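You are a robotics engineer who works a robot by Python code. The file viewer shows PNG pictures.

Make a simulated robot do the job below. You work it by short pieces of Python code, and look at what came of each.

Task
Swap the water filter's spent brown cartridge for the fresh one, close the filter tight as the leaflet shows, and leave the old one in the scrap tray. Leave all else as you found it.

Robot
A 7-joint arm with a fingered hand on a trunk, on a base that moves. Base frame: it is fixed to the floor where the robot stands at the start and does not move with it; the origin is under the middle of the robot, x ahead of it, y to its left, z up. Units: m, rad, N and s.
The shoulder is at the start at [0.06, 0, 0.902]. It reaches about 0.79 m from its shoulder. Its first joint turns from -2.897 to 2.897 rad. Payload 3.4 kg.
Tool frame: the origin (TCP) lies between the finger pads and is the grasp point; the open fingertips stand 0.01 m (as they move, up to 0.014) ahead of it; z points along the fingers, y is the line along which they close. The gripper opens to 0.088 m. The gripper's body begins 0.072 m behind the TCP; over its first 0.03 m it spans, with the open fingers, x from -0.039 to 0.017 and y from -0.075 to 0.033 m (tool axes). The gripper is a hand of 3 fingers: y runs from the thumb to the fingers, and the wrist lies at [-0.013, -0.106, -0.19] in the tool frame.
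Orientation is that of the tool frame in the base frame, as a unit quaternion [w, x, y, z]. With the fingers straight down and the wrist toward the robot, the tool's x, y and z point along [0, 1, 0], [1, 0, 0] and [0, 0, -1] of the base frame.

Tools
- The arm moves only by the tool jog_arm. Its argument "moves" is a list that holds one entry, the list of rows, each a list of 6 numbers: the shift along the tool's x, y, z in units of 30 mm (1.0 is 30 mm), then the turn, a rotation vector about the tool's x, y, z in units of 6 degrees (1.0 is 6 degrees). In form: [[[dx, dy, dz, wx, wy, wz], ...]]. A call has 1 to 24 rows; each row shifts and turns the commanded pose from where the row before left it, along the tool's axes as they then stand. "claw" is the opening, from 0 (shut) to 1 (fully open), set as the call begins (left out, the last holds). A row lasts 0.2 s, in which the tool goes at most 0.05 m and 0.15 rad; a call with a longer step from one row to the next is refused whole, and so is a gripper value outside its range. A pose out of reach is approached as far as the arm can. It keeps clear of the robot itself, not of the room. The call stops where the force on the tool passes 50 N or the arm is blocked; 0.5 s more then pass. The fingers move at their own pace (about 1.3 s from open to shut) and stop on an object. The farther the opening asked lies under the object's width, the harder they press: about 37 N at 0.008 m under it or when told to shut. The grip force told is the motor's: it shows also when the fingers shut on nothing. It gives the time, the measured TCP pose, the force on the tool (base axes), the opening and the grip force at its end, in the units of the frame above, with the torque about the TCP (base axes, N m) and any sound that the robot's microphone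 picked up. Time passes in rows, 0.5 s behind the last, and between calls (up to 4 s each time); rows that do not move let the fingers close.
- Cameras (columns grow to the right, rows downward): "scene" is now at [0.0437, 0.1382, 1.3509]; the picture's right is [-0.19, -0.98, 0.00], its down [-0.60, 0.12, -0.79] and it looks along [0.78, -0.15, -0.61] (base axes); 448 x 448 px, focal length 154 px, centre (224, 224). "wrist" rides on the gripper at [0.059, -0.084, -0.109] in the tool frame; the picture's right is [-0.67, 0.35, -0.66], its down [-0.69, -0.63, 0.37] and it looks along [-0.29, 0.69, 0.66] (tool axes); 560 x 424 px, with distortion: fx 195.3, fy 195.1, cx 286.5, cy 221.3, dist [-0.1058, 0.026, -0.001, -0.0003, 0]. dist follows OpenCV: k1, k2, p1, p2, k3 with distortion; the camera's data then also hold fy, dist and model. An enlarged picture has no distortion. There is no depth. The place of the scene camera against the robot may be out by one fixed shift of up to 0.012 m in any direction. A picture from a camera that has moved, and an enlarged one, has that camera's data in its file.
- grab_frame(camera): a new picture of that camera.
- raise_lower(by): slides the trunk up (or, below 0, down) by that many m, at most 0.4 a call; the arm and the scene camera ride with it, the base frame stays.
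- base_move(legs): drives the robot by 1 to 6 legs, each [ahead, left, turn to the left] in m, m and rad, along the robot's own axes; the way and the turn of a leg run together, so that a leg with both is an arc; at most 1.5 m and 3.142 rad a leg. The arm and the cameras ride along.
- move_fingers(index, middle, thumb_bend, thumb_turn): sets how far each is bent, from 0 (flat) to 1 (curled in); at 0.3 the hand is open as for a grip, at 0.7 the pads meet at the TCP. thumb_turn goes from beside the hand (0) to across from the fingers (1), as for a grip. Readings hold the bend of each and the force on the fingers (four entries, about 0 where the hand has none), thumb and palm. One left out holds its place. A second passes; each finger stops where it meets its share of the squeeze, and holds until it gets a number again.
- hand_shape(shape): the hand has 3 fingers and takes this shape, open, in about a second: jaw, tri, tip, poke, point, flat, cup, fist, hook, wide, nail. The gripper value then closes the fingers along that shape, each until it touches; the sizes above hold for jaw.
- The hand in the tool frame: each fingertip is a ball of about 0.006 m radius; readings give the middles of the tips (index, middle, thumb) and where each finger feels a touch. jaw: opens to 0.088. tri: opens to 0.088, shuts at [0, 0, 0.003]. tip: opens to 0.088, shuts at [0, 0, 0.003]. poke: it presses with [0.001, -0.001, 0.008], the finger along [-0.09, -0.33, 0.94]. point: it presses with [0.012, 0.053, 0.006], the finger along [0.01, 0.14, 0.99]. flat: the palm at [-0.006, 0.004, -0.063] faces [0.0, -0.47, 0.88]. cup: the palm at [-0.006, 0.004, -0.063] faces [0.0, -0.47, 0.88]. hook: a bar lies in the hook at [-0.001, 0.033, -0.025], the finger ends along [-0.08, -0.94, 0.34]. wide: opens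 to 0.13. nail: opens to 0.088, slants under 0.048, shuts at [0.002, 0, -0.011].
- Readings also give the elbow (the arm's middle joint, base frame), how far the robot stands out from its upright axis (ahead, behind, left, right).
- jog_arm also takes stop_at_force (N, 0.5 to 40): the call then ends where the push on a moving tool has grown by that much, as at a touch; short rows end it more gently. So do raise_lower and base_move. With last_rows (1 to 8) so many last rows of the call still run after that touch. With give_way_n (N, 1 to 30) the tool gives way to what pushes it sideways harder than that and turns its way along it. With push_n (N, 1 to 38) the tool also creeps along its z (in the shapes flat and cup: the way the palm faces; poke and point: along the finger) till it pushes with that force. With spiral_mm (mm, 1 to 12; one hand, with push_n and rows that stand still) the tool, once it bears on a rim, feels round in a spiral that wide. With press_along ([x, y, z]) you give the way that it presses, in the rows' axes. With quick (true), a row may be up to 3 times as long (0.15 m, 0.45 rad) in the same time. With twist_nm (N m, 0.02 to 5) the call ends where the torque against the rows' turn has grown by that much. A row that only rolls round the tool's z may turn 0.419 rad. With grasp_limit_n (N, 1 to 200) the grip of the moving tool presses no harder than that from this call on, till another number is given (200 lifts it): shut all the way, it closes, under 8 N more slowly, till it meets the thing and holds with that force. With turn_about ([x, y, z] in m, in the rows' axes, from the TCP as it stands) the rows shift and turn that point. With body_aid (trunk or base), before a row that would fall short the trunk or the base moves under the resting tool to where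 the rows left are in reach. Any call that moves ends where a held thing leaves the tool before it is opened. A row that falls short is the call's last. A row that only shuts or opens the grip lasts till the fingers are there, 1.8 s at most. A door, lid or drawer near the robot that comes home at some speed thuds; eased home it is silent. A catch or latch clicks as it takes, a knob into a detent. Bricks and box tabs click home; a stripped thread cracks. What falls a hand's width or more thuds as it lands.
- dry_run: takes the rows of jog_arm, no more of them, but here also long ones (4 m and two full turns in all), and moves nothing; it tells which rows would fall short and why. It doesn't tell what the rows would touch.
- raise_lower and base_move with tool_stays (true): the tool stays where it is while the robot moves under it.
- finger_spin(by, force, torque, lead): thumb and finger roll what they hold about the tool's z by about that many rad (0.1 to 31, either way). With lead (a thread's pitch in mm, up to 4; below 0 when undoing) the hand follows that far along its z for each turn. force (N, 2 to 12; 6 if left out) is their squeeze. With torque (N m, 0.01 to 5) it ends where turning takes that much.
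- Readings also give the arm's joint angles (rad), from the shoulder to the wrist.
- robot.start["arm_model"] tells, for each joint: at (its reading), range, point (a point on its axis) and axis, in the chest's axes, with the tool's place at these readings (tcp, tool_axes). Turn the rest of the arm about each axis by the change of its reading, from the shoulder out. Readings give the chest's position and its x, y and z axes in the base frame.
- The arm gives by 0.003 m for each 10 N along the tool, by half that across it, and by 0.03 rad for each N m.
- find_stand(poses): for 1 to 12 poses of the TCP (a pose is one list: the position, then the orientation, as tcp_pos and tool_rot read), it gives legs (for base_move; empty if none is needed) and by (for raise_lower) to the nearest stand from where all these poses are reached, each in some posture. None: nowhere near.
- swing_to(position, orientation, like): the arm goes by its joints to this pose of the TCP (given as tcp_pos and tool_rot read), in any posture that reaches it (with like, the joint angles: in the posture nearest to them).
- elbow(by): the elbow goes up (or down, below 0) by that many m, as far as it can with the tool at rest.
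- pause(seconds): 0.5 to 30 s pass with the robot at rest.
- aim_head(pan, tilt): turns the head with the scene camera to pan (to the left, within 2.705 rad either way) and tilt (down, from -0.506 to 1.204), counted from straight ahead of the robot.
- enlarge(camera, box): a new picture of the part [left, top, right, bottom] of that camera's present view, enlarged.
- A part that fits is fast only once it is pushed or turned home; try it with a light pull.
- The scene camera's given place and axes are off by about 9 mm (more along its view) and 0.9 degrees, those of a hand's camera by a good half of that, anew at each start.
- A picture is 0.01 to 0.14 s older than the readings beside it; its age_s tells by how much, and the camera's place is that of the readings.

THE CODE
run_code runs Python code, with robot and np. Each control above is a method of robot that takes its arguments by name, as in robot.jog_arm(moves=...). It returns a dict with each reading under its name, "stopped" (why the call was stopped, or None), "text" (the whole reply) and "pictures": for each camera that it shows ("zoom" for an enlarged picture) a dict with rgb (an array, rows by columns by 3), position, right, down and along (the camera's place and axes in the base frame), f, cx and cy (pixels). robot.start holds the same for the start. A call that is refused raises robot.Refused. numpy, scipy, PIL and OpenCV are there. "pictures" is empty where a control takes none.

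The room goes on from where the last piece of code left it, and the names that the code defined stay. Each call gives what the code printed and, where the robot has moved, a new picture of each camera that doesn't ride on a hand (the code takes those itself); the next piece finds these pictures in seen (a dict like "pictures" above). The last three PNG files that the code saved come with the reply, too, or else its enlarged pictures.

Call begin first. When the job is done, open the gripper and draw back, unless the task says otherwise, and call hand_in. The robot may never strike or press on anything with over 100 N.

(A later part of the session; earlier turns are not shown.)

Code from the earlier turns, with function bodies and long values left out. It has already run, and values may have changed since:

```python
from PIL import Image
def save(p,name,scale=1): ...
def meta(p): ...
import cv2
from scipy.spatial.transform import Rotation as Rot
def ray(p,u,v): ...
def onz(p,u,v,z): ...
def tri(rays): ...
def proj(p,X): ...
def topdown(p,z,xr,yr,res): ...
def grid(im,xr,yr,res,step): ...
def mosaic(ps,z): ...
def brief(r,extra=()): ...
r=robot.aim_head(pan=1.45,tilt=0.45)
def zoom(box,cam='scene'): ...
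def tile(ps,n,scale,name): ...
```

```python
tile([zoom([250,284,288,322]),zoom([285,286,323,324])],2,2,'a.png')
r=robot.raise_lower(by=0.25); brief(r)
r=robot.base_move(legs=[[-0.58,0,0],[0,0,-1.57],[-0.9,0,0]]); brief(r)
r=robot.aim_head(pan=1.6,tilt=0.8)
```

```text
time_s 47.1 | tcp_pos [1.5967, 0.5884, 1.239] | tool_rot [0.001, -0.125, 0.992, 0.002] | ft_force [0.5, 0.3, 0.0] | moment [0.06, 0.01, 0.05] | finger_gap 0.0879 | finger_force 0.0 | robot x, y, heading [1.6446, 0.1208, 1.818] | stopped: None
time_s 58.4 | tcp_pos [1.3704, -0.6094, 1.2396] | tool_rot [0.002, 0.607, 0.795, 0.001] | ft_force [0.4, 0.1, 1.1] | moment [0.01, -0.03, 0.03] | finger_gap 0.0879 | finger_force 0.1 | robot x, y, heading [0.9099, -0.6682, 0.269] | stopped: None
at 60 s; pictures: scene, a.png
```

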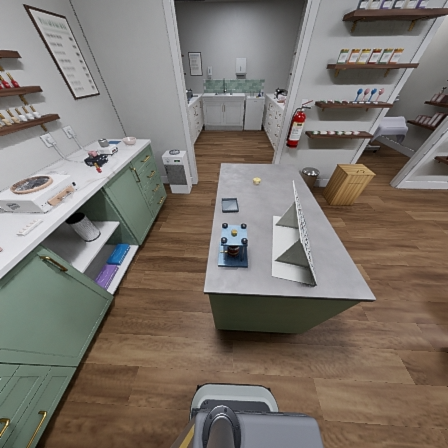

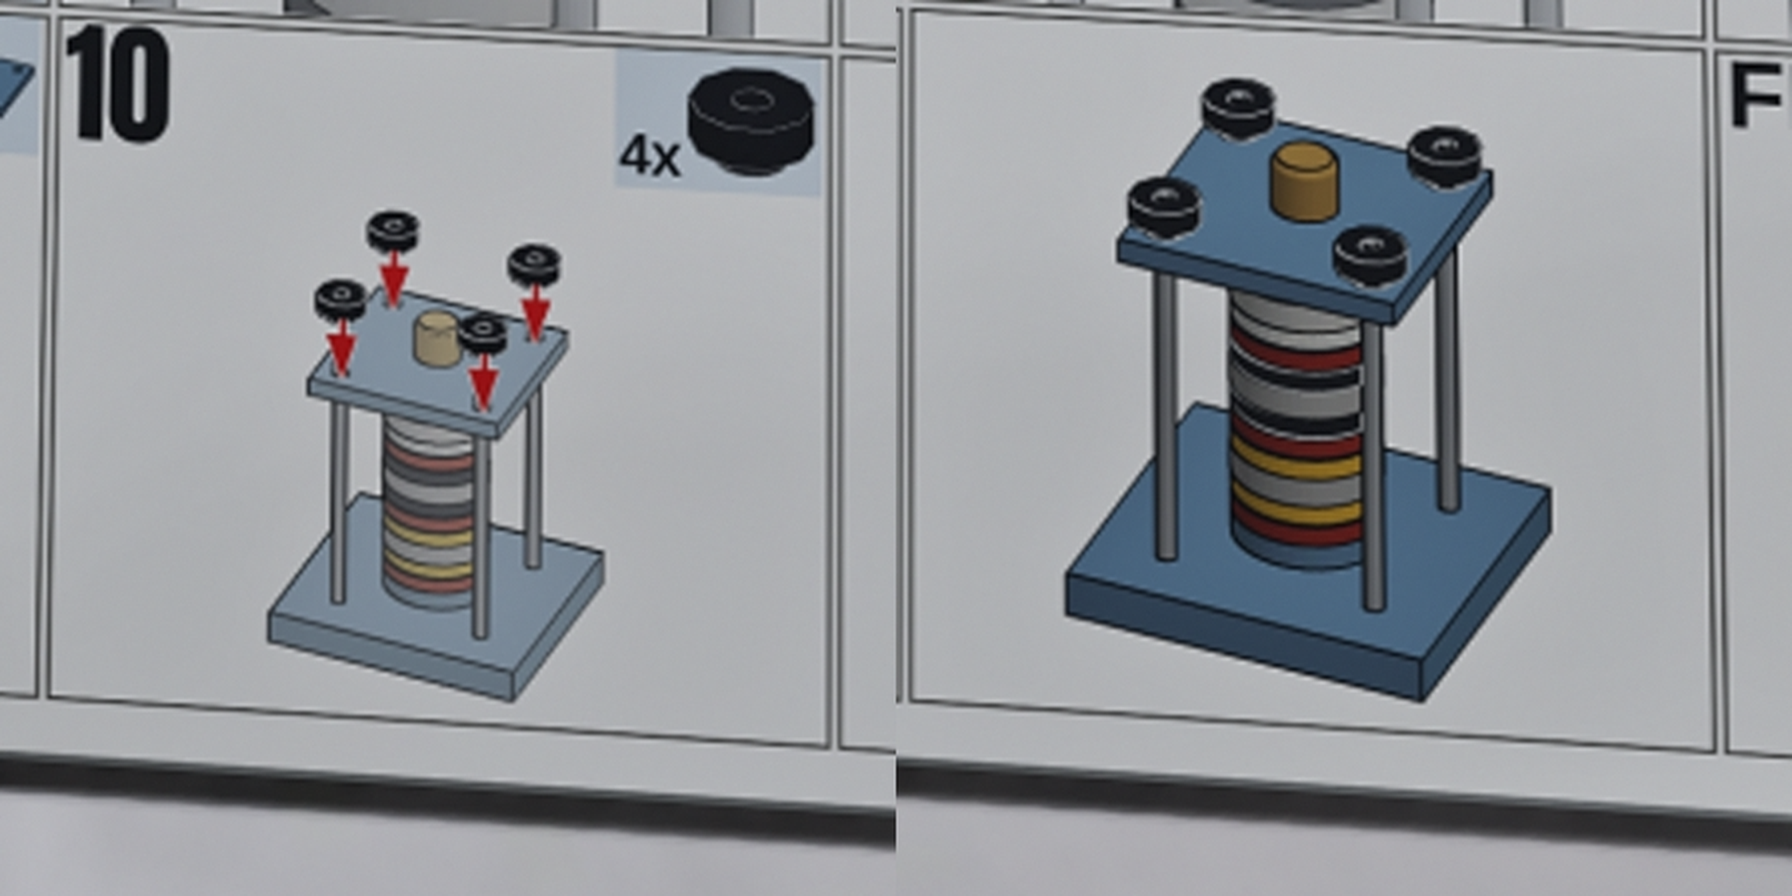

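```python
S2=seen['scene']
Z2=zoom([197,205,272,280]); save(Z2,'a.png',2)
r=robot.raise_lower(by=-0.4); brief(r)
r=robot.aim_head(pan=1.55,tilt=0.3)
S3=robot.grab_frame(camera='scene')['pictures']['scene']
c=proj(S3,[0.70,0.0,0.9]);print(c)
Z3=zoom([c[0]-37,c[1]-37,c[0]+38,c[1]+38]); save(Z3,'b.png',2)
print(meta(Z2),meta(Z3))
```

```text
time_s 65.1 | tcp_pos [1.3714, -0.6106, 0.8404] | tool_rot [0.002, 0.607, 0.795, 0.0] | ft_force [-0.3, 0.6, -0.5] | moment [0.01, 0.04, -0.01] | finger_gap 0.0879 | finger_force 0.1 | robot x, y, heading [0.9104, -0.6681, 0.269] | stopped: None
[231.9803 256.7955]
{'position': [0.7803, -0.4356, 1.4829], 'right': [0.9553, 0.2957, 0.0005], 'down': [0.212, -0.6839, -0.6981], 'along': [-0.2061, 0.667, -0.716], 'f': 918.3, 'cx': 161.3, 'cy': 113.5, 'age_s': 0.048, 'rgb': None} {'position': [0.7805, -0.416, 1.1373], 'right': [0.969, 0.247, 0.0005], 'down': [0.0737, -0.2872, -0.955], 'along': [-0.2358, 0.9255, -0.2965], 'f': 918.3, 'cx': 173.2, 'cy': 25.1, 'age_s': 0.045, 'rgb': None}
at 66 s; pictures: scene, a.png, b.png
```

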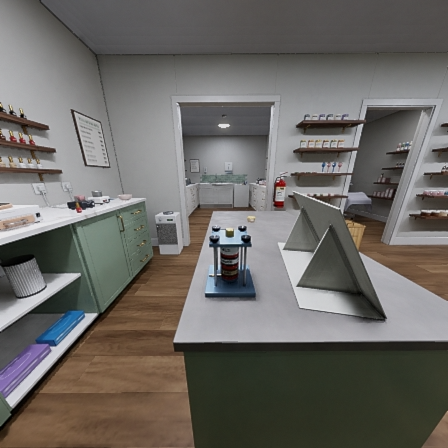

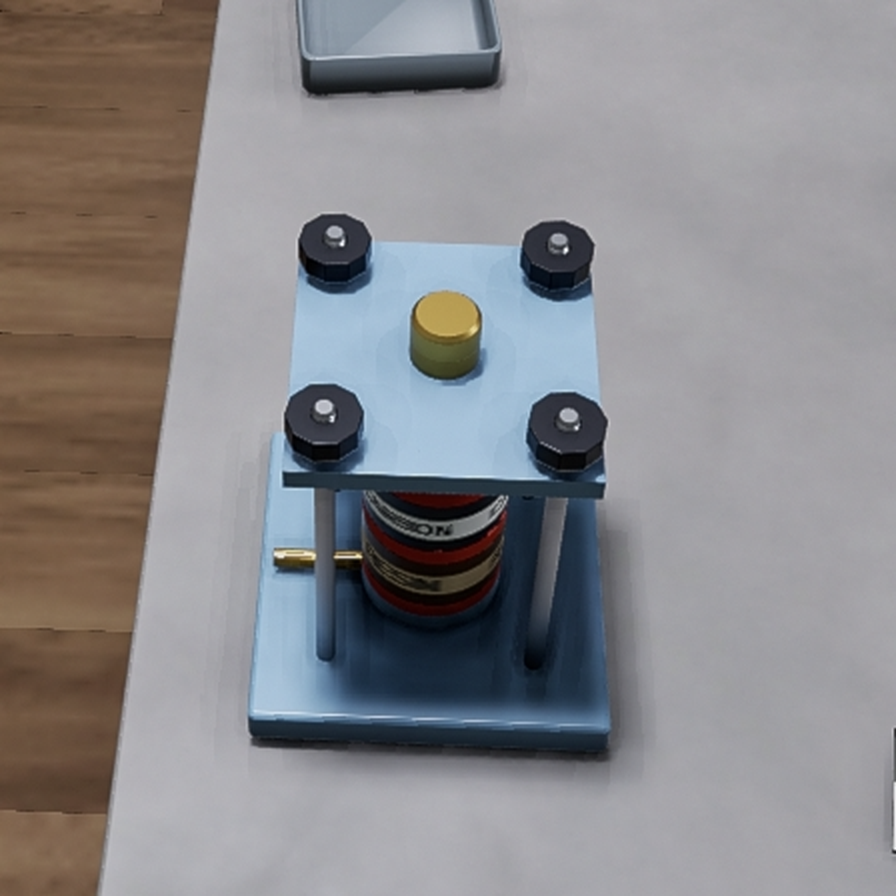

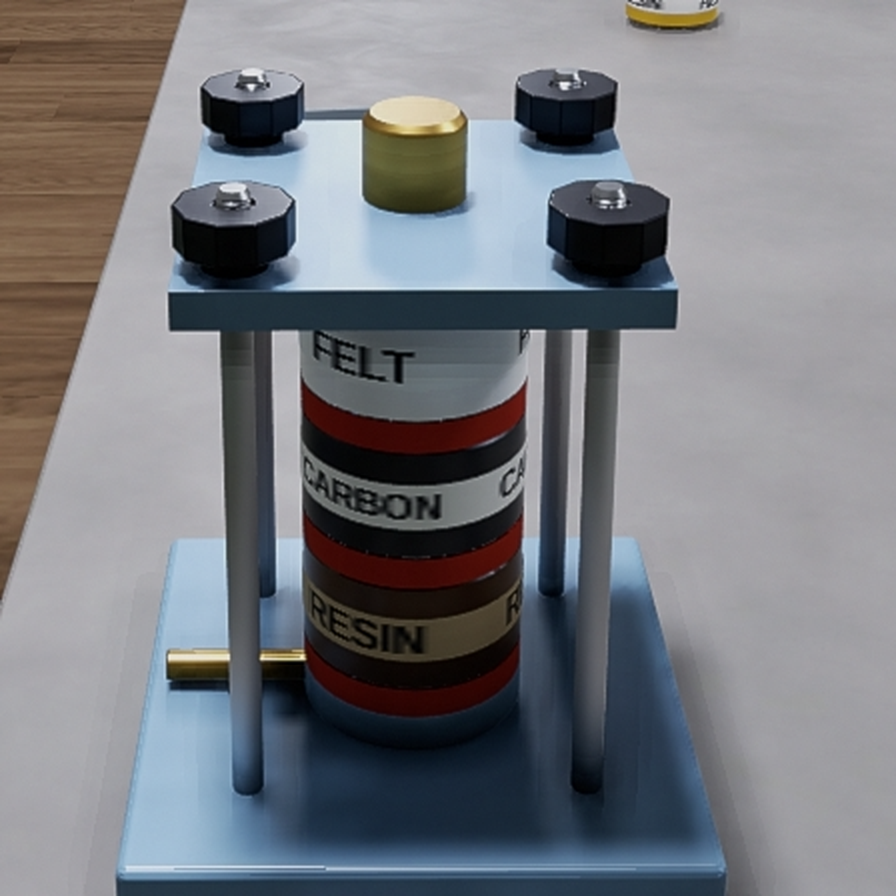

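```python
P={'rod near L':((323,407),(231,190)),'rod near R':((568,416),(608,188)),'rod far L':((335,233),(252,74)),'rod far R':((558,240),(566,74)),
'foot near L':((326,655),(248,788)),'foot near R':((533,664),(587,786)),'knob top':((446,314),(415,112)),'plate near L top':((283,472),(168,292)),'plate near R top':((605,483),(677,290)),'plate near R bot':((604,497),(677,328)),
'base near L':((249,714),(117,872)),'base near R':((610,730),(727,873)),'base far L':((273,435),(171,540)),'spout':((274,558),(166,665))}
T={}
for k,(a,b) in P.items():
    T[k],e=tri([ray(Z2,a[0]/2,a[1]/2),ray(Z3,b[0]/2,b[1]/2)]); print(k,T[k],np.round(e[0],4))
print(np.linalg.norm(T['rod near L']-T['rod near R']),np.linalg.norm(T['rod near L']-T['rod far L']),np.linalg.norm(T['rod far L']-T['rod far R']))
print('corner',tri([ray(S2,204,292),ray(S3,173,342)]))
C=np.mean([T[k] for k in T if k.startswith('rod')],0); print(C)
# heights of layer borders on the near face of the stack
o,d=ray(Z3,413/2,500/2); 
dist=np.linalg.norm((C-o)[:2]); 
wl=ray(Z3,302/2,480/2)[1]; wr=ray(Z3,526/2,480/2)[1]
ang=np.arccos(wl[:2]@wr[:2]/np.linalg.norm(wl[:2])/np.linalg.norm(wr[:2])); R=dist*np.sin(ang/2); print('R',R)
for v in [422,453,557,590,688,716,746]:
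    o,d=ray(Z3,413/2,v/2); t=(dist-R)/np.linalg.norm(d[:2]); print(v,(o+t*d)[2])
```

```text
rod near L [ 0.6633 -0.0573  0.9882] 0.0003
rod near R [ 0.744  -0.0365  0.9886] 0.0008
rod far L [0.643  0.0239 0.9879] 0.0002
rod far R [0.7233 0.0454 0.9876] 0.0005
foot near L [ 0.6656 -0.0603  0.8338] 0.0003
foot near R [ 0.7457 -0.04    0.8344] 0.0006
knob top [ 0.6936 -0.0067  0.9919] 0.0003
plate near L top [ 0.6545 -0.0753  0.9708] 0.0003
plate near R top [ 0.7608 -0.0469  0.9707] 0.0008
plate near R bot [ 0.7613 -0.0457  0.9611] 0.0008
base near L [ 0.6445 -0.094   0.8331] 0.0001
base near R [ 0.7805 -0.0579  0.8315] 0.0008
base far L [0.6102 0.0398 0.8329] 0.0002
spout [ 0.6322 -0.0254  0.8384] 0.0003
0.08335738237488335 0.08367119853375314 0.08316872752331014
corner (array([ 0.6279, -0.2259,  0.8233]), [0.0001425278756578252, 0.00014252787565767843])
[ 0.6934 -0.0062  0.9881]
R 0.028731342739973135
422 0.9239030778474846
453 0.9156430114321216
557 0.8872415306221888
590 0.8780003168187958
688 0.8498769594838771
716 0.8416492721402522
746 0.8327361531609621
at 66 s; pictures: none, as the robot has not moved
```

```python
LAST=None
def st(r):
    global LAST; LAST=r; return r
def pose(r=None):
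    r=r or LAST; q=r['tool_rot']; return np.array(r['tcp_pos'],float),Rot.from_quat([q[1],q[2],q[3],q[0]])
def quat(R):
    q=R.as_quat(); return [float(q[3]),float(q[0]),float(q[1]),float(q[2])]
RD=Rot.from_matrix(np.array([[0,1,0],[1,0,0],[0,0,-1]]).T)
def Rdown(yaw,rx=0,ry=0): return Rot.from_euler('z',yaw)*RD*Rot.from_rotvec([rx,ry,0])
def rows_to(p0,R0,p1,R1,step=0.03,astep=0.1):
    d=np.array(p1)-p0; w=(R0.inv()*R1).as_rotvec()
    n=int(max(1,np.ceil(np.linalg.norm(d)/step-1e-9),np.ceil(np.linalg.norm(w)/astep-1e-9)))
    rows=[]
    for i in range(n):
        Ri=R0*Rot.from_rotvec(w*i/n)
        rows.append([float(x) for x in np.r_[Ri.inv().apply(d/n)/0.03,w/n/np.radians(6)]])
    return rows
def now():
    return st(robot.pause(seconds=0.5))
def jog(rows,**kw):
    for i in range(0,len(rows),24):
        r=st(robot.jog_arm(moves=[rows[i:i+24]],**kw))
        if r['stopped']: break
    return r
def goto(p,R=None,step=0.03,astep=0.1,show=True,**kw):
    p0,R0=pose()
    r=jog(rows_to(p0,R0,np.array(p,float),R if R is not None else R0,step,astep),**kw)
    if show: brief(r)
    return r
def dry(p,R):
    p0,R0=pose(); print(robot.dry_run(moves=[rows_to(p0,R0,np.array(p,float),R,0.1,0.3)])['text'])
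r=st(robot.raise_lower(by=0.3)); brief(r)
r=st(robot.base_move(legs=[[-0.55,0,0]])); brief(r,['chest position'])
r=st(robot.aim_head(pan=-0.25,tilt=0.5))
print(r.keys())
```

```text
time_s 70.6 | tcp_pos [1.3707, -0.6087, 1.1383] | tool_rot [0.002, 0.607, 0.795, 0.0] | ft_force [-0.3, 0.0, 0.0] | moment [-0.01, -0.01, 0.0] | finger_gap 0.0879 | finger_force 0.1 | robot x, y, heading [0.9104, -0.6681, 0.269] | stopped: None
time_s 73.8 | tcp_pos [0.8391, -0.7558, 1.1387] | tool_rot [0.001, 0.606, 0.796, -0.001] | ft_force [-0.1, -0.7, -0.3] | moment [0.0, -0.03, -0.03] | finger_gap 0.0879 | finger_force 0.1 | robot x, y, heading [0.3787, -0.8126, 0.27] | chest position [0.376, -0.8121, 0.9488] | stopped: None
dict_keys(['stopped', 'text', 'time_s', 'tcp_pos', 'tool_rot', 'ft_force', 'moment', 'finger_gap', 'finger_force', 'shape', 'bend', 'finger forces', 'fingertips', 'joint angles', 'elbow', 'trunk travel left (down, up)', 'robot x, y, heading', 'stands out', 'chest position', 'chest axes', 'head pan, tilt', 'pictures'])
at 76 s; pictures: scene
```

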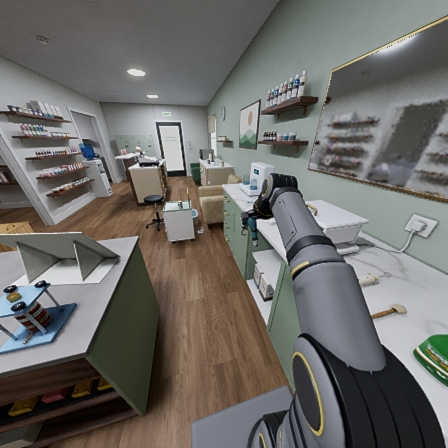

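```python
def loc(x,y,z):
    X,Y,h=LAST['robot x, y, heading']; return np.array([X+x*np.cos(h)-y*np.sin(h),Y+x*np.sin(h)+y*np.cos(h),z])
def hd(): return LAST['robot x, y, heading'][2]
def look(X,half=None,cam='scene',size=None):
    p=robot.grab_frame(camera=cam)['pictures'][cam]
    c=proj(p,X)
    if size is not None:
        half=p['f']*size/2/((np.array(X)-np.array(p['position']))@np.array(p['along']))
    H,W=p['rgb'].shape[:2]
    c[0]=np.clip(c[0],half,W-half);c[1]=np.clip(c[1],half,H-half)
    return zoom([c[0]-half,c[1]-half,c[0]+half,c[1]+half],cam)
def aim_at(X):
    p=robot.grab_frame(camera='scene')['pictures']['scene']
    d=np.array(X)-np.array(p['position'])
    return st(robot.aim_head(pan=float((np.arctan2(d[1],d[0])-hd()+np.pi)%(2*np.pi)-np.pi),tilt=float(np.clip(np.arctan2(-d[2],np.linalg.norm(d[:2])),-0.5,1.2))))
def toolgrid(p,plane='x',off=0,sc=2):
    im=cv2.resize(np.asarray(p['rgb']).astype(np.uint8),None,fx=sc,fy=sc,interpolation=cv2.INTER_CUBIC)
    t,R=pose()
    def P(a,z):
        v=[off,a,z] if plane=='x' else [a,off,z]
        return tuple(int(x) for x in (proj(p,t+R.apply(v))+0.5)*sc)
    for z in np.arange(0,-0.21,-0.02):
        cv2.line(im,P(-0.14,z),P(0.1,z),(255,255,0),1); cv2.putText(im,'%.2f'%z,P(0.1,z),0,0.45,(255,0,0),1)
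    for a in np.arange(-0.14,0.101,0.02):
        cv2.line(im,P(a,0.0),P(a,-0.2),(255,255,0),1); cv2.putText(im,'%d'%round(a*1000),P(a,0.012),0,0.45,(255,0,0),1)
    return im
goto(loc(0.50,0.14,1.2),Rdown(hd())); print(LAST['joint angles'])
t,R=pose(); aim_at(t+[0,0,0.08])
H1=look(t+[0,0,0.08],size=0.3); Image.fromarray(toolgrid(H1,'y',-0.04)).save('a.png')
dry(t,Rdown(hd()+1.5)); dry(t,Rdown(hd()-1.5))
```

```text
time_s 78.2 | tcp_pos [0.8232, -0.5433, 1.1984] | tool_rot [0.001, 0.606, 0.796, -0.001] | ft_force [0.8, 0.2, -0.1] | moment [-0.01, 0.05, 0.0] | finger_gap 0.0879 | finger_force 0.1 | robot x, y, heading [0.3789, -0.8125, 0.27] | stopped: None
   >> joints allow a turn about the tool's z of: [0.175, -0.524]
[-0.295, 0.398, 0.15, 0.534, -0.305, 1.604, 0.311]
would fall short: row 3, 4, 5, 6 (row 3: the arm is stretched; short by 0.001 m and 0.105 rad; the last pose is in reach with the trunk moved by 0.1 m; with body_aid the robot looks for a place from which the rows are in reach)
fingertips at the last pose, as now bent (base frame): [[0.809, -0.498, 1.199], [0.823, -0.495, 1.198], [0.834, -0.594, 1.199]]
would fall short: row 2, 3, 4, 5 (row 2: the arm is stretched; short by 0.002 m and 0.314 rad; the last pose is in reach with the trunk moved by 0.15 m; with body_aid the robot looks for a place from which the rows are in reach)
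fingertips at the last pose, as now bent (base frame): [[0.845, -0.59, 1.198], [0.832, -0.595, 1.197], [0.807, -0.498, 1.2]]
at 79 s; pictures: scene, a.png
```

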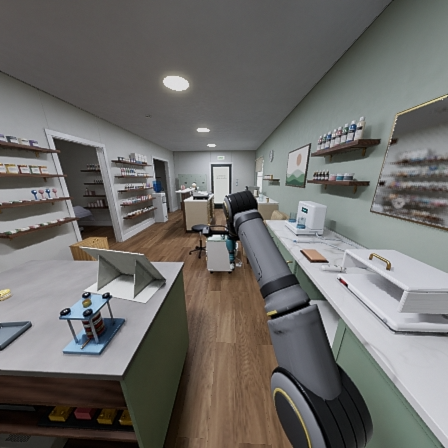

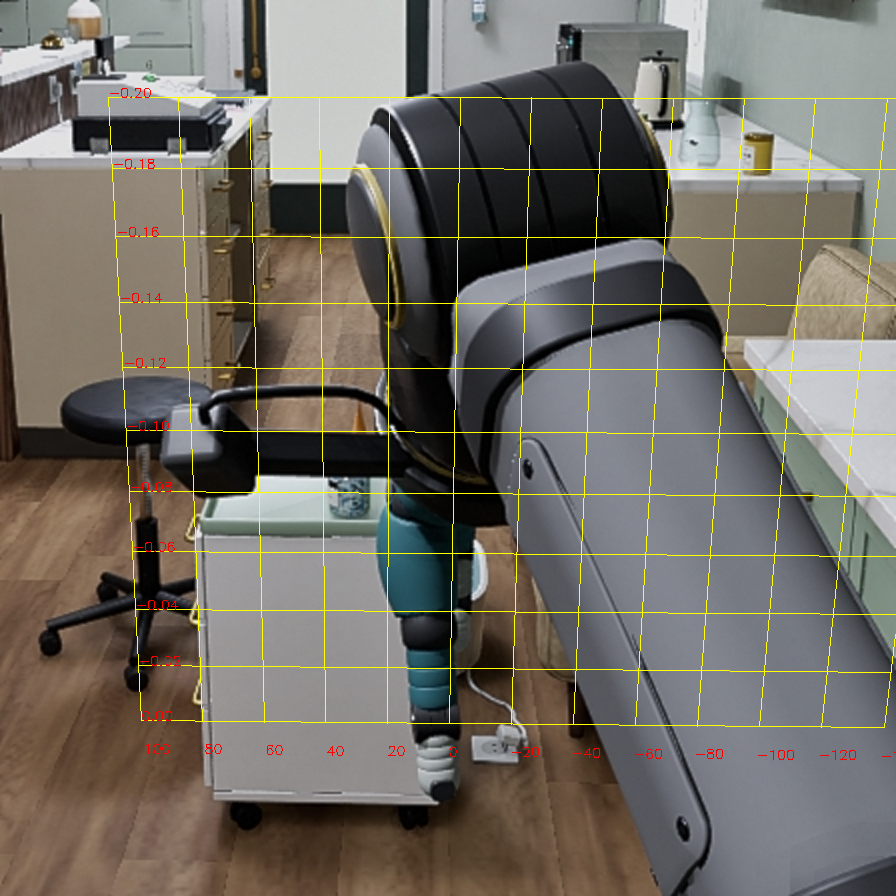

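```python
goto(loc(0.36,0.22,1.05),Rdown(hd()+0.4)); print(LAST['joint angles'])
t=pose()[0]
dry(t,Rdown(hd()+1.8)); dry(t,Rdown(hd()-1.3))
```

```text
time_s 82.2 | tcp_pos [0.6678, -0.5062, 1.0535] | tool_rot [0.001, 0.435, 0.9, 0.0] | ft_force [-0.1, -1.0, 0.5] | moment [0.03, -0.01, -0.01] | finger_gap 0.0879 | finger_force 0.1 | robot x, y, heading [0.3789, -0.8125, 0.27] | stopped: None
   >> joints allow a turn about the tool's z of: [1.571, -2.094]
[-0.354, -0.311, 0.241, 1.868, -0.065, 0.941, 0.229]
every row is in reach
fingertips at the last pose, as now bent (base frame): [[0.64, -0.465, 1.051], [0.652, -0.458, 1.05], [0.691, -0.55, 1.051]]
every row is in reach
fingertips at the last pose, as now bent (base frame): [[0.697, -0.545, 1.05], [0.685, -0.553, 1.049], [0.642, -0.463, 1.052]]
at 82 s; pictures: scene
```

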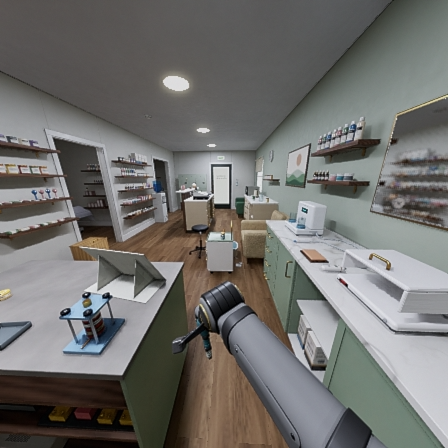

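```python
t=loc(0.36,0.22,1.1)
goto(t,Rdown(hd()-1.35)); print(LAST['joint angles'])
aim_at(t+[0,0,0.08])
H2=look(t+[0,0,0.07],size=0.3); H2s=LAST; Image.fromarray(toolgrid(H2,'x',0)).save('a.png')
goto(t,Rdown(hd()+0.3))
goto(t,Rdown(hd()+1.8)); print(LAST['joint angles'])
H3=look(t+[0,0,0.07],size=0.3); H3s=LAST; Image.fromarray(toolgrid(H3,'x',0)).save('b.png')
```

```text
time_s 87.4 | tcp_pos [0.6653, -0.5038, 1.0976] | tool_rot [-0.002, 0.965, 0.262, -0.002] | ft_force [0.3, -1.0, -1.1] | moment [0.02, 0.02, 0.03] | finger_gap 0.0879 | finger_force 0.0 | robot x, y, heading [0.3788, -0.8125, 0.27] | stopped: None
   >> joints allow a turn about the tool's z of: [0.0, -3.665]
[-1.583, 0.6, -1.325, 0.997, -0.065, 2.011, 1.583]
time_s 92.6 | tcp_pos [0.667, -0.5047, 1.1004] | tool_rot [0.001, 0.48, 0.877, 0.002] | ft_force [0.1, -0.3, -0.8] | moment [0.02, 0.0, -0.01] | finger_gap 0.0879 | finger_force 0.1 | robot x, y, heading [0.3789, -0.8125, 0.27] | stopped: None
   >> joints allow a turn about the tool's z of: [0.0, -2.094]
time_s 97.0 | tcp_pos [0.6669, -0.5048, 1.1006] | tool_rot [0.001, -0.246, 0.969, -0.001] | ft_force [0.6, -0.3, 0.5] | moment [-0.02, 0.0, 0.01] | finger_gap 0.0879 | finger_force 0.0 | robot x, y, heading [0.3789, -0.8125, 0.27] | stopped: None
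   >> joints allow a turn about the tool's z of: [0.873, -0.524]
[-2.438, -0.22, -1.887, 1.312, 0.401, 1.557, -1.239]
at 97 s; pictures: scene, a.png, b.png
```

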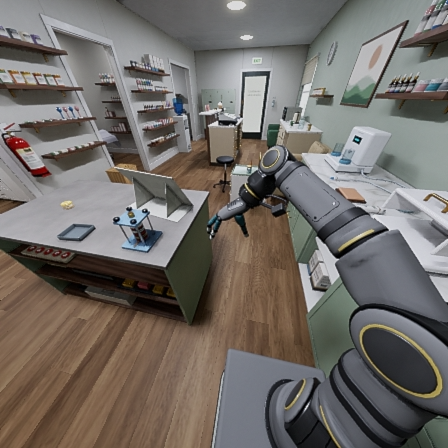

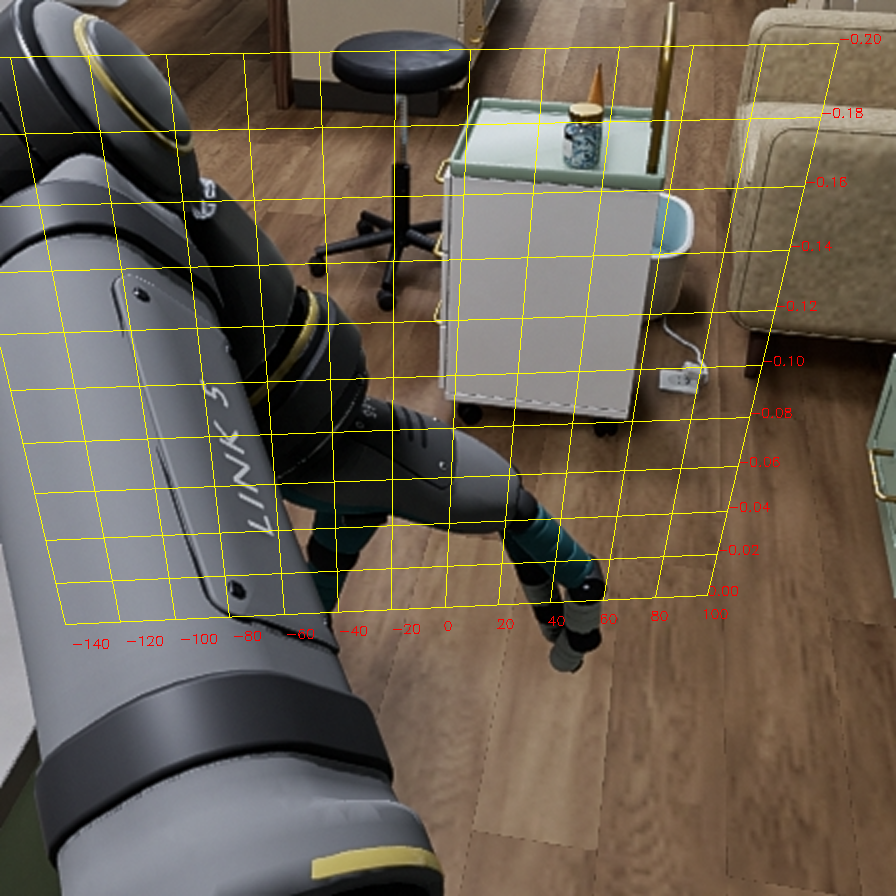

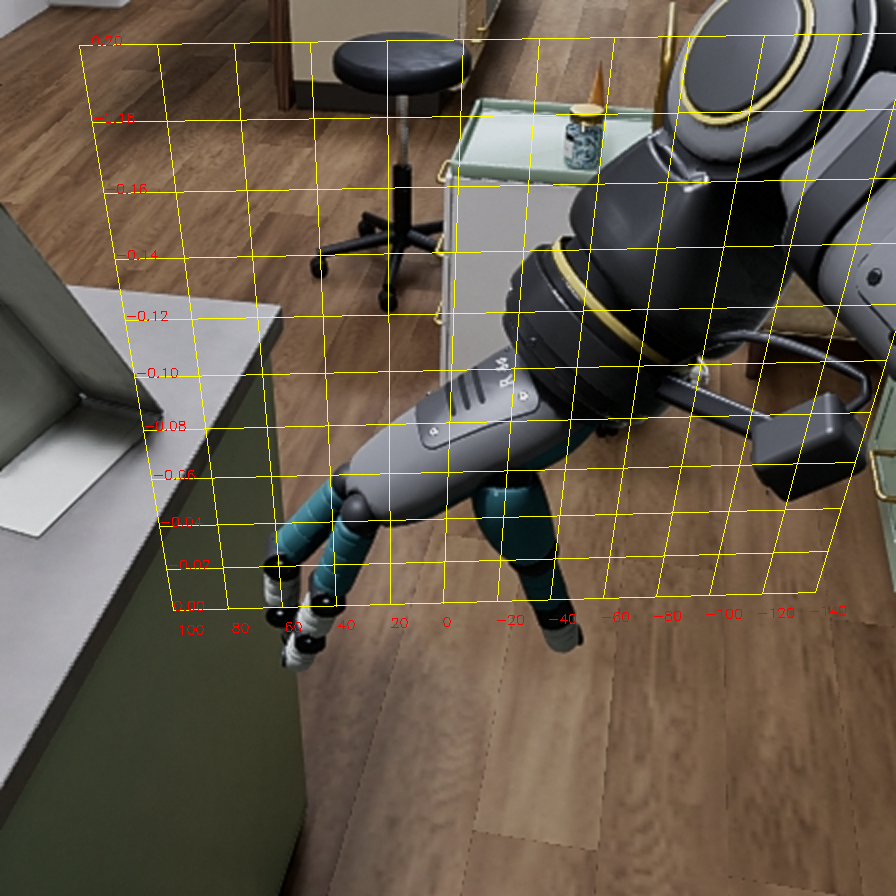

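```python
Q0=[0.161,-0.073,-0.099,1.377,0.159,1.213,-0.269]
r=st(robot.swing_to(position=loc(0.44,-0.03,1.15).tolist(),orientation=quat(Rdown(hd())),like=Q0)); brief(r,['joint angles','chest position'])
TH=0.252
U=np.array([np.cos(TH),np.sin(TH),0]);V=np.array([-np.sin(TH),np.cos(TH),0]);Zv=np.array([0,0,1.])
def uvz(u,v,z): return u*U+v*V+z*Zv
def touv(p): return np.array([np.dot(p,U),np.dot(p,V),p[2]])
def base_to(u,v,h=TH,**kw):
    X,Y,h0=LAST['robot x, y, heading']
    if abs(h-h0)>0.006:
        st(robot.base_move(legs=[[0,0,float(h-h0)]]))
        X,Y,h0=LAST['robot x, y, heading']
    d=uvz(u,v,0)[:2]-[X,Y]
    r=st(robot.base_move(legs=[[float(d@[np.cos(h0),np.sin(h0)]),float(d@[-np.sin(h0),np.cos(h0)]),0]],**kw)); brief(r)
    print('base uv',touv(np.r_[LAST['robot x, y, heading'][:2],0]))
print(touv(np.r_[LAST['robot x, y, heading'][:2],0]))
base_to(0.15,0.40)
st(robot.aim_head(pan=0,tilt=0.8));
```

```text
time_s 101.3 | tcp_pos [0.8109, -0.7243, 1.1506] | tool_rot [0.001, 0.604, 0.797, 0.0] | ft_force [0.6, -0.5, 0.3] | moment [0.03, 0.05, 0.03] | finger_gap 0.0879 | finger_force 0.1 | robot x, y, heading [0.3789, -0.8125, 0.27] | joint angles [0.04, -0.148, -0.096, 1.403, 0.077, 1.248, -0.143] | chest position [0.376, -0.8127, 0.9478] | stopped: None
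[ 0.1643 -0.8813  0.    ]
time_s 108.5 | tcp_pos [0.4737, 0.5194, 1.1504] | tool_rot [-0.001, 0.612, 0.791, 0.0] | ft_force [0.2, 0.5, 0.2] | moment [-0.01, 0.01, -0.02] | finger_gap 0.0879 | finger_force 0.0 | robot x, y, heading [0.0408, 0.4381, 0.25] | stopped: None
base uv [0.1487 0.4141 0.    ]
at 110 s; pictures: scene
```

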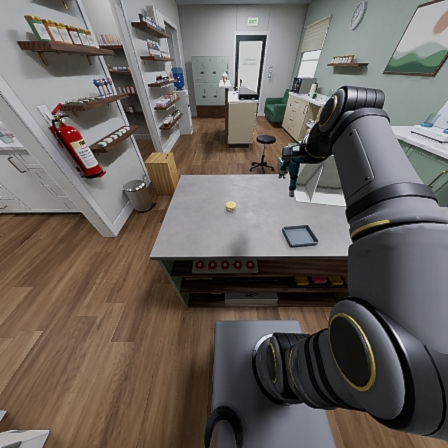

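```python
base_to(0.24,0.42)
st(robot.raise_lower(by=-0.05))
S=robot.grab_frame(camera='scene')['pictures']['scene']
Zf=look([0.71,0.74,0.83],size=0.25); save(Zf,'a.png',2)
dry([0.69,0.73,0.96],Rdown(TH)); dry([0.71,0.74,0.83],Rdown(TH))
```

```text
time_s 111.0 | tcp_pos [0.5588, 0.5466, 1.1503] | tool_rot [-0.001, 0.612, 0.791, 0.0] | ft_force [0.2, 0.3, -0.4] | moment [0.02, 0.01, 0.01] | finger_gap 0.0879 | finger_force 0.1 | robot x, y, heading [0.1241, 0.4658, 0.251] | stopped: None
base uv [0.2363 0.4201 0.    ]
every row is in reach
fingertips at the last pose, as now bent (base frame): [[0.738, 0.748, 0.958], [0.742, 0.734, 0.957], [0.643, 0.718, 0.959]]
every row is in reach
fingertips at the last pose, as now bent (base frame): [[0.758, 0.758, 0.828], [0.762, 0.744, 0.827], [0.663, 0.728, 0.829]]
at 112 s; pictures: scene, a.png
```

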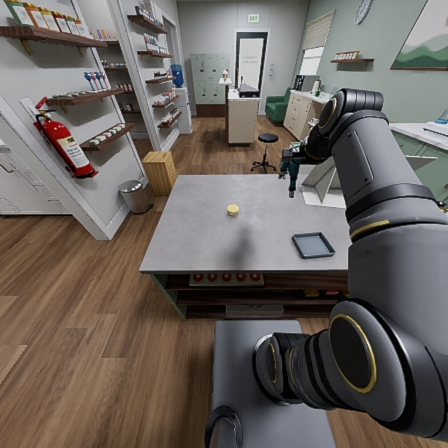

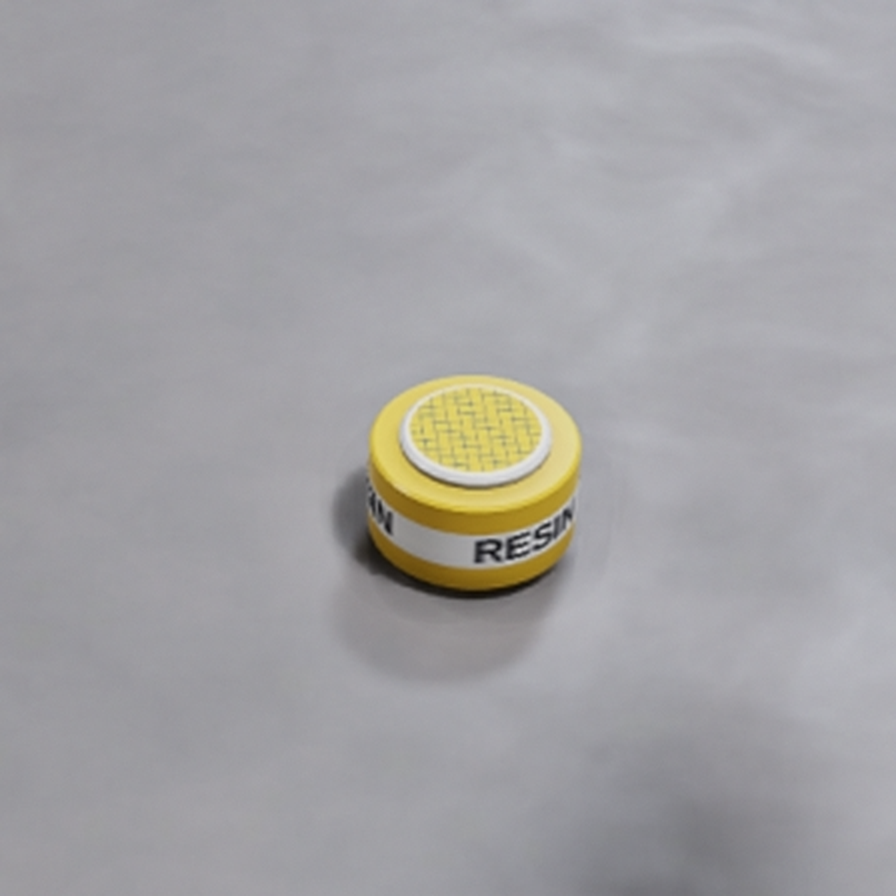

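```python
print(onz(Zf,476/2,428/2,0.85))
VIEWS=[]
def wshot(X,size=0.12):
    z=look(X,cam='wrist',size=size); z['state']=LAST; return z
c0=np.array([0.70,0.735,0.85])
for (du,dv,z,yaw) in [(-0.03,0,0.95,0),(-0.08,-0.08,0.91,0),(0.0,0.05,0.92,-0.6),(-0.02,-0.02,0.92,0.7)]:
    goto(c0*[1,1,0]+uvz(du,dv,z),Rdown(TH+yaw)); now()
    VIEWS.append(wshot(c0))
tile(VIEWS,2,1.2,'a.png'); print(VIEWS[0]['rgb'].shape, meta({k:v for k,v in VIEWS[0].items() if k!='state'}))
```

```text
[0.6966 0.7302 0.85  ]
time_s 114.8 | tcp_pos [0.671, 0.7283, 0.9498] | tool_rot [-0.001, 0.612, 0.791, -0.001] | ft_force [0.2, 0.4, 0.0] | moment [0.01, -0.02, -0.04] | finger_gap 0.0879 | finger_force 0.1 | robot x, y, heading [0.124, 0.4657, 0.251] | stopped: None
   >> joints allow a turn about the tool's z of: [1.047, -1.222]
time_s 116.6 | tcp_pos [0.643, 0.6362, 0.9089] | tool_rot [-0.001, 0.612, 0.791, 0.001] | ft_force [-0.2, -0.4, 0.2] | moment [0.01, -0.03, -0.01] | finger_gap 0.0879 | finger_force 0.0 | robot x, y, heading [0.124, 0.4657, 0.251] | stopped: None
   >> joints allow a turn about the tool's z of: [1.92, -1.92]
time_s 119.1 | tcp_pos [0.6874, 0.7833, 0.9194] | tool_rot [0.003, 0.82, 0.572, 0.002] | ft_force [0.0, 0.3, -0.2] | moment [0.01, -0.02, -0.03] | finger_gap 0.0879 | finger_force 0.1 | robot x, y, heading [0.124, 0.4657, 0.251] | stopped: None
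   >> joints allow a turn about the tool's z of: [0.0, -1.571]
time_s 123.0 | tcp_pos [0.6862, 0.7121, 0.9203] | tool_rot [0.001, 0.302, 0.953, 0.004] | ft_force [0.4, 0.6, -0.5] | moment [0.01, -0.02, 0.0] | finger_gap 0.0879 | finger_force 0.1 | robot x, y, heading [0.124, 0.4657, 0.251] | stopped: None
   >> joints allow a turn about the tool's z of: [1.745, -0.524]
(420, 560, 3) {'position': [0.5744, 0.7644, 1.0592], 'right': [0.5059, -0.5609, 0.6553], 'down': [-0.4374, -0.8216, -0.3655], 'along': [0.7435, -0.1018, -0.6611], 'f': 784.1, 'cx': 477.8, 'cy': 50.6, 'age_s': 0.038, 'rgb': None}
at 124 s; pictures: scene, a.png
```

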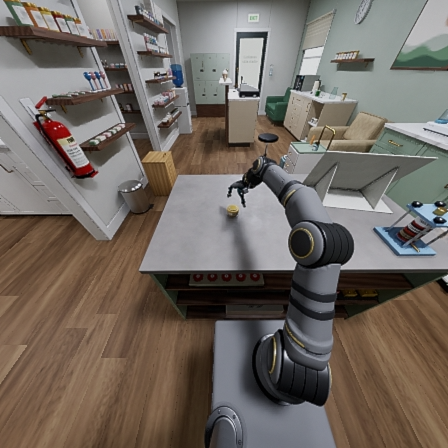

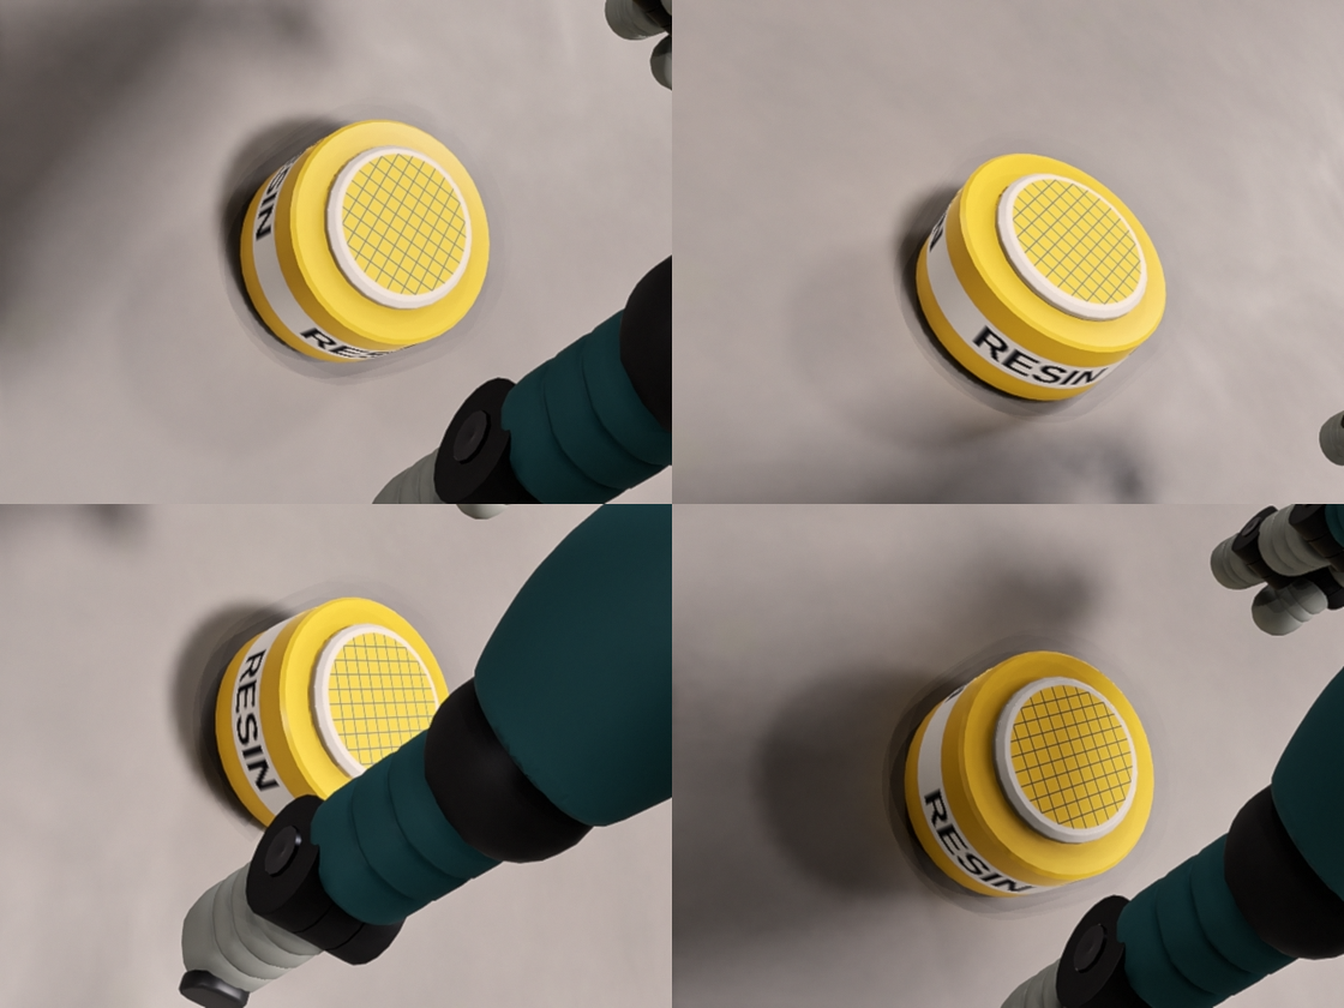

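```python
px=[(404,224),(405,241),(381,200),(400,251)]
c,e=tri([ray(v,a/1.2,b/1.2) for v,(a,b) in zip(VIEWS,px)]); print(c,e)
goto(c*[1,1,0]+uvz(-0.06,-0.09,0.90),Rdown(TH))
goto(c*[1,1,0]+uvz(-0.06,-0.09,0.86),Rdown(TH))
r=goto(c*[1,1,0]+uvz(-0.06,-0.09,0.805),Rdown(TH),step=0.0025,stop_at_force=3)
print(r['text'])
```

```text
[0.7098 0.7312 0.8611] [0.0005471942614433751, 0.0002481671274642932, 0.00031653696845652474, 0.0005809630648123924]
time_s 125.7 | tcp_pos [0.6739, 0.629, 0.9011] | tool_rot [0.0, 0.614, 0.789, 0.0] | ft_force [0.1, -0.7, 0.2] | moment [0.02, 0.02, 0.02] | finger_gap 0.0879 | finger_force 0.2 | robot x, y, heading [0.124, 0.4657, 0.251] | stopped: None
   >> joints allow a turn about the tool's z of: [1.745, -1.571]
time_s 126.6 | tcp_pos [0.6742, 0.6278, 0.8591] | tool_rot [-0.002, 0.612, 0.791, -0.004] | ft_force [-0.4, -0.8, 0.0] | moment [0.02, -0.02, 0.02] | finger_gap 0.0879 | finger_force 0.1 | robot x, y, heading [0.124, 0.4657, 0.251] | stopped: None
   >> joints allow a turn about the tool's z of: [1.92, -1.745]
time_s 130.1 | tcp_pos [0.6725, 0.6292, 0.8296] | tool_rot [0.003, 0.612, 0.791, 0.001] | ft_force [-0.2, -0.6, 2.2] | moment [0.01, -0.05, 0.01] | finger_gap 0.0878 | finger_force 0.0 | robot x, y, heading [0.124, 0.4657, 0.251] | stopped: stopped in row 15: the force on the tool changed by as much as was asked; the commanded pose now lies on the row's line, as far along as the tool got
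   >> touch: [-, [-0.0063, 0.0539, 0.0097], -]
   >> joints allow a turn about the tool's z of: [1.92, -1.745]
   >> stopped in row 15: the force on the tool changed by as much as was asked; the commanded pose now lies on the row's line, as far along as the tool got
time_s: 130.1
tcp_pos: [0.6725, 0.6292, 0.8296]
tool_rot: [0.003, 0.612, 0.791, 0.001]
ft_force: [-0.2, -0.6, 2.2]
moment: [0.01, -0.05, 0.01]
finger_gap: 0.0878
finger_force: 0.0
shape: jaw
bend: [0.3, 0.3, 0.3, 0.97]
finger forces: [0.0, 1.1, 0.0, 0.0, 0.0, 0.1]
fingertips: [[0.0052, 0.0489, 0.0014], [-0.0087, 0.0497, 0.0031], [0.0, -0.0495, 0.0004]]
touch: [-, [-0.0063, 0.0539, 0.0097], -]
joint angles: [0.136, 0.337, 0.187, 1.735, -0.176, 0.429, 0.152]
elbow: [0.297, 0.4997, 1.1364]
joints allow a turn about the tool's z of: [1.92, -1.745]
trunk travel left (down, up): [-0.375, 0.215]
robot x, y, heading: [0.124, 0.4657, 0.251]
stands out: [0.637, 0.276, 0.264, 0.277]
chest position: [0.1224, 0.4661, 0.9006]
chest axes: [[0.9689, 0.2474, 0.0003], [-0.2474, 0.9689, -0.0006], [-0.0004, 0.0005, 1.0]]
head pan, tilt: [0.0, 0.801]
stopped in row 15: the force on the tool changed by as much as was asked; the commanded pose now lies on the row's line, as far along as the tool got
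at 130 s; pictures: scene
```

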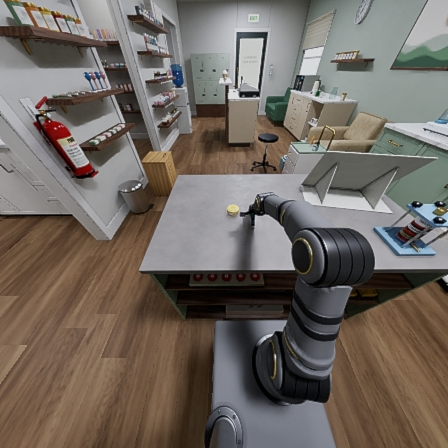

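```python
goto(pose()[0]+[0,0,0.06],Rdown(TH))
def still(n=2,**kw): return st(robot.jog_arm(moves=[[[0,0,0,0,0,0]]*n],**kw))
def circ3(im,p,c,rad,col,sc,nrm=(0,0,1),th=1):
    n=np.array(nrm,float); a=np.cross(n,[1,0.01,0]);a/=np.linalg.norm(a);b=np.cross(n,a)
    pts=np.array([(proj(p,np.array(c)+rad*(np.cos(t)*a+np.sin(t)*b))+0.5)*sc-0.5 for t in np.linspace(0,2*np.pi,60)])
    cv2.polylines(im,[np.round(pts*8).astype(np.int32)],False,col,th,cv2.LINE_AA,3)
def up(p,sc): return cv2.resize(np.asarray(p['rgb']).astype(np.uint8),None,fx=sc,fy=sc,interpolation=cv2.INTER_CUBIC)
def tipsover(p,sc=2,state=None,im=None):
    state=state or p['state']; t,R=pose(state)
    if im is None: im=up(p,sc)
    for f in state['fingertips']:
        X=t+R.apply(f); n=X-np.array(p['position']); n/=np.linalg.norm(n)
        circ3(im,p,X,0.006,(255,0,0),sc,n)
    return im
FV=[]
for cl in [1,0.6,0.25]:
    still(3,claw=cl); now(); t,R=pose(); print(LAST['fingertips'],LAST['finger_gap'])
    FV.append(wshot(t,size=0.12))
Image.fromarray(np.vstack([np.hstack([tipsover(p,1.5) for p in FV[:2]]),np.hstack([tipsover(p,1.5) for p in FV[1:]])])).save('a.png')
still(2,claw=1);
```

```text
time_s 131.1 | tcp_pos [0.6742, 0.6292, 0.8897] | tool_rot [0.001, 0.613, 0.79, -0.003] | ft_force [0.1, 0.6, 0.2] | moment [-0.01, -0.01, 0.0] | finger_gap 0.0877 | finger_force 0.0 | robot x, y, heading [0.124, 0.4657, 0.251] | stopped: None
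   >> joints allow a turn about the tool's z of: [1.745, -1.571]
[[0.0052, 0.0489, 0.0014], [-0.0087, 0.0497, 0.0031], [0.0, -0.0495, 0.0004]] 0.0877
[[0.0049, 0.0312, 0.0042], [-0.0085, 0.0324, 0.0031], [0.0005, -0.0328, 0.0032]] 0.0539
[[0.0051, 0.0166, 0.0034], [-0.0092, 0.0168, 0.0026], [-0.0001, -0.0168, 0.0019]] 0.0221
at 138 s; pictures: scene, a.png
```

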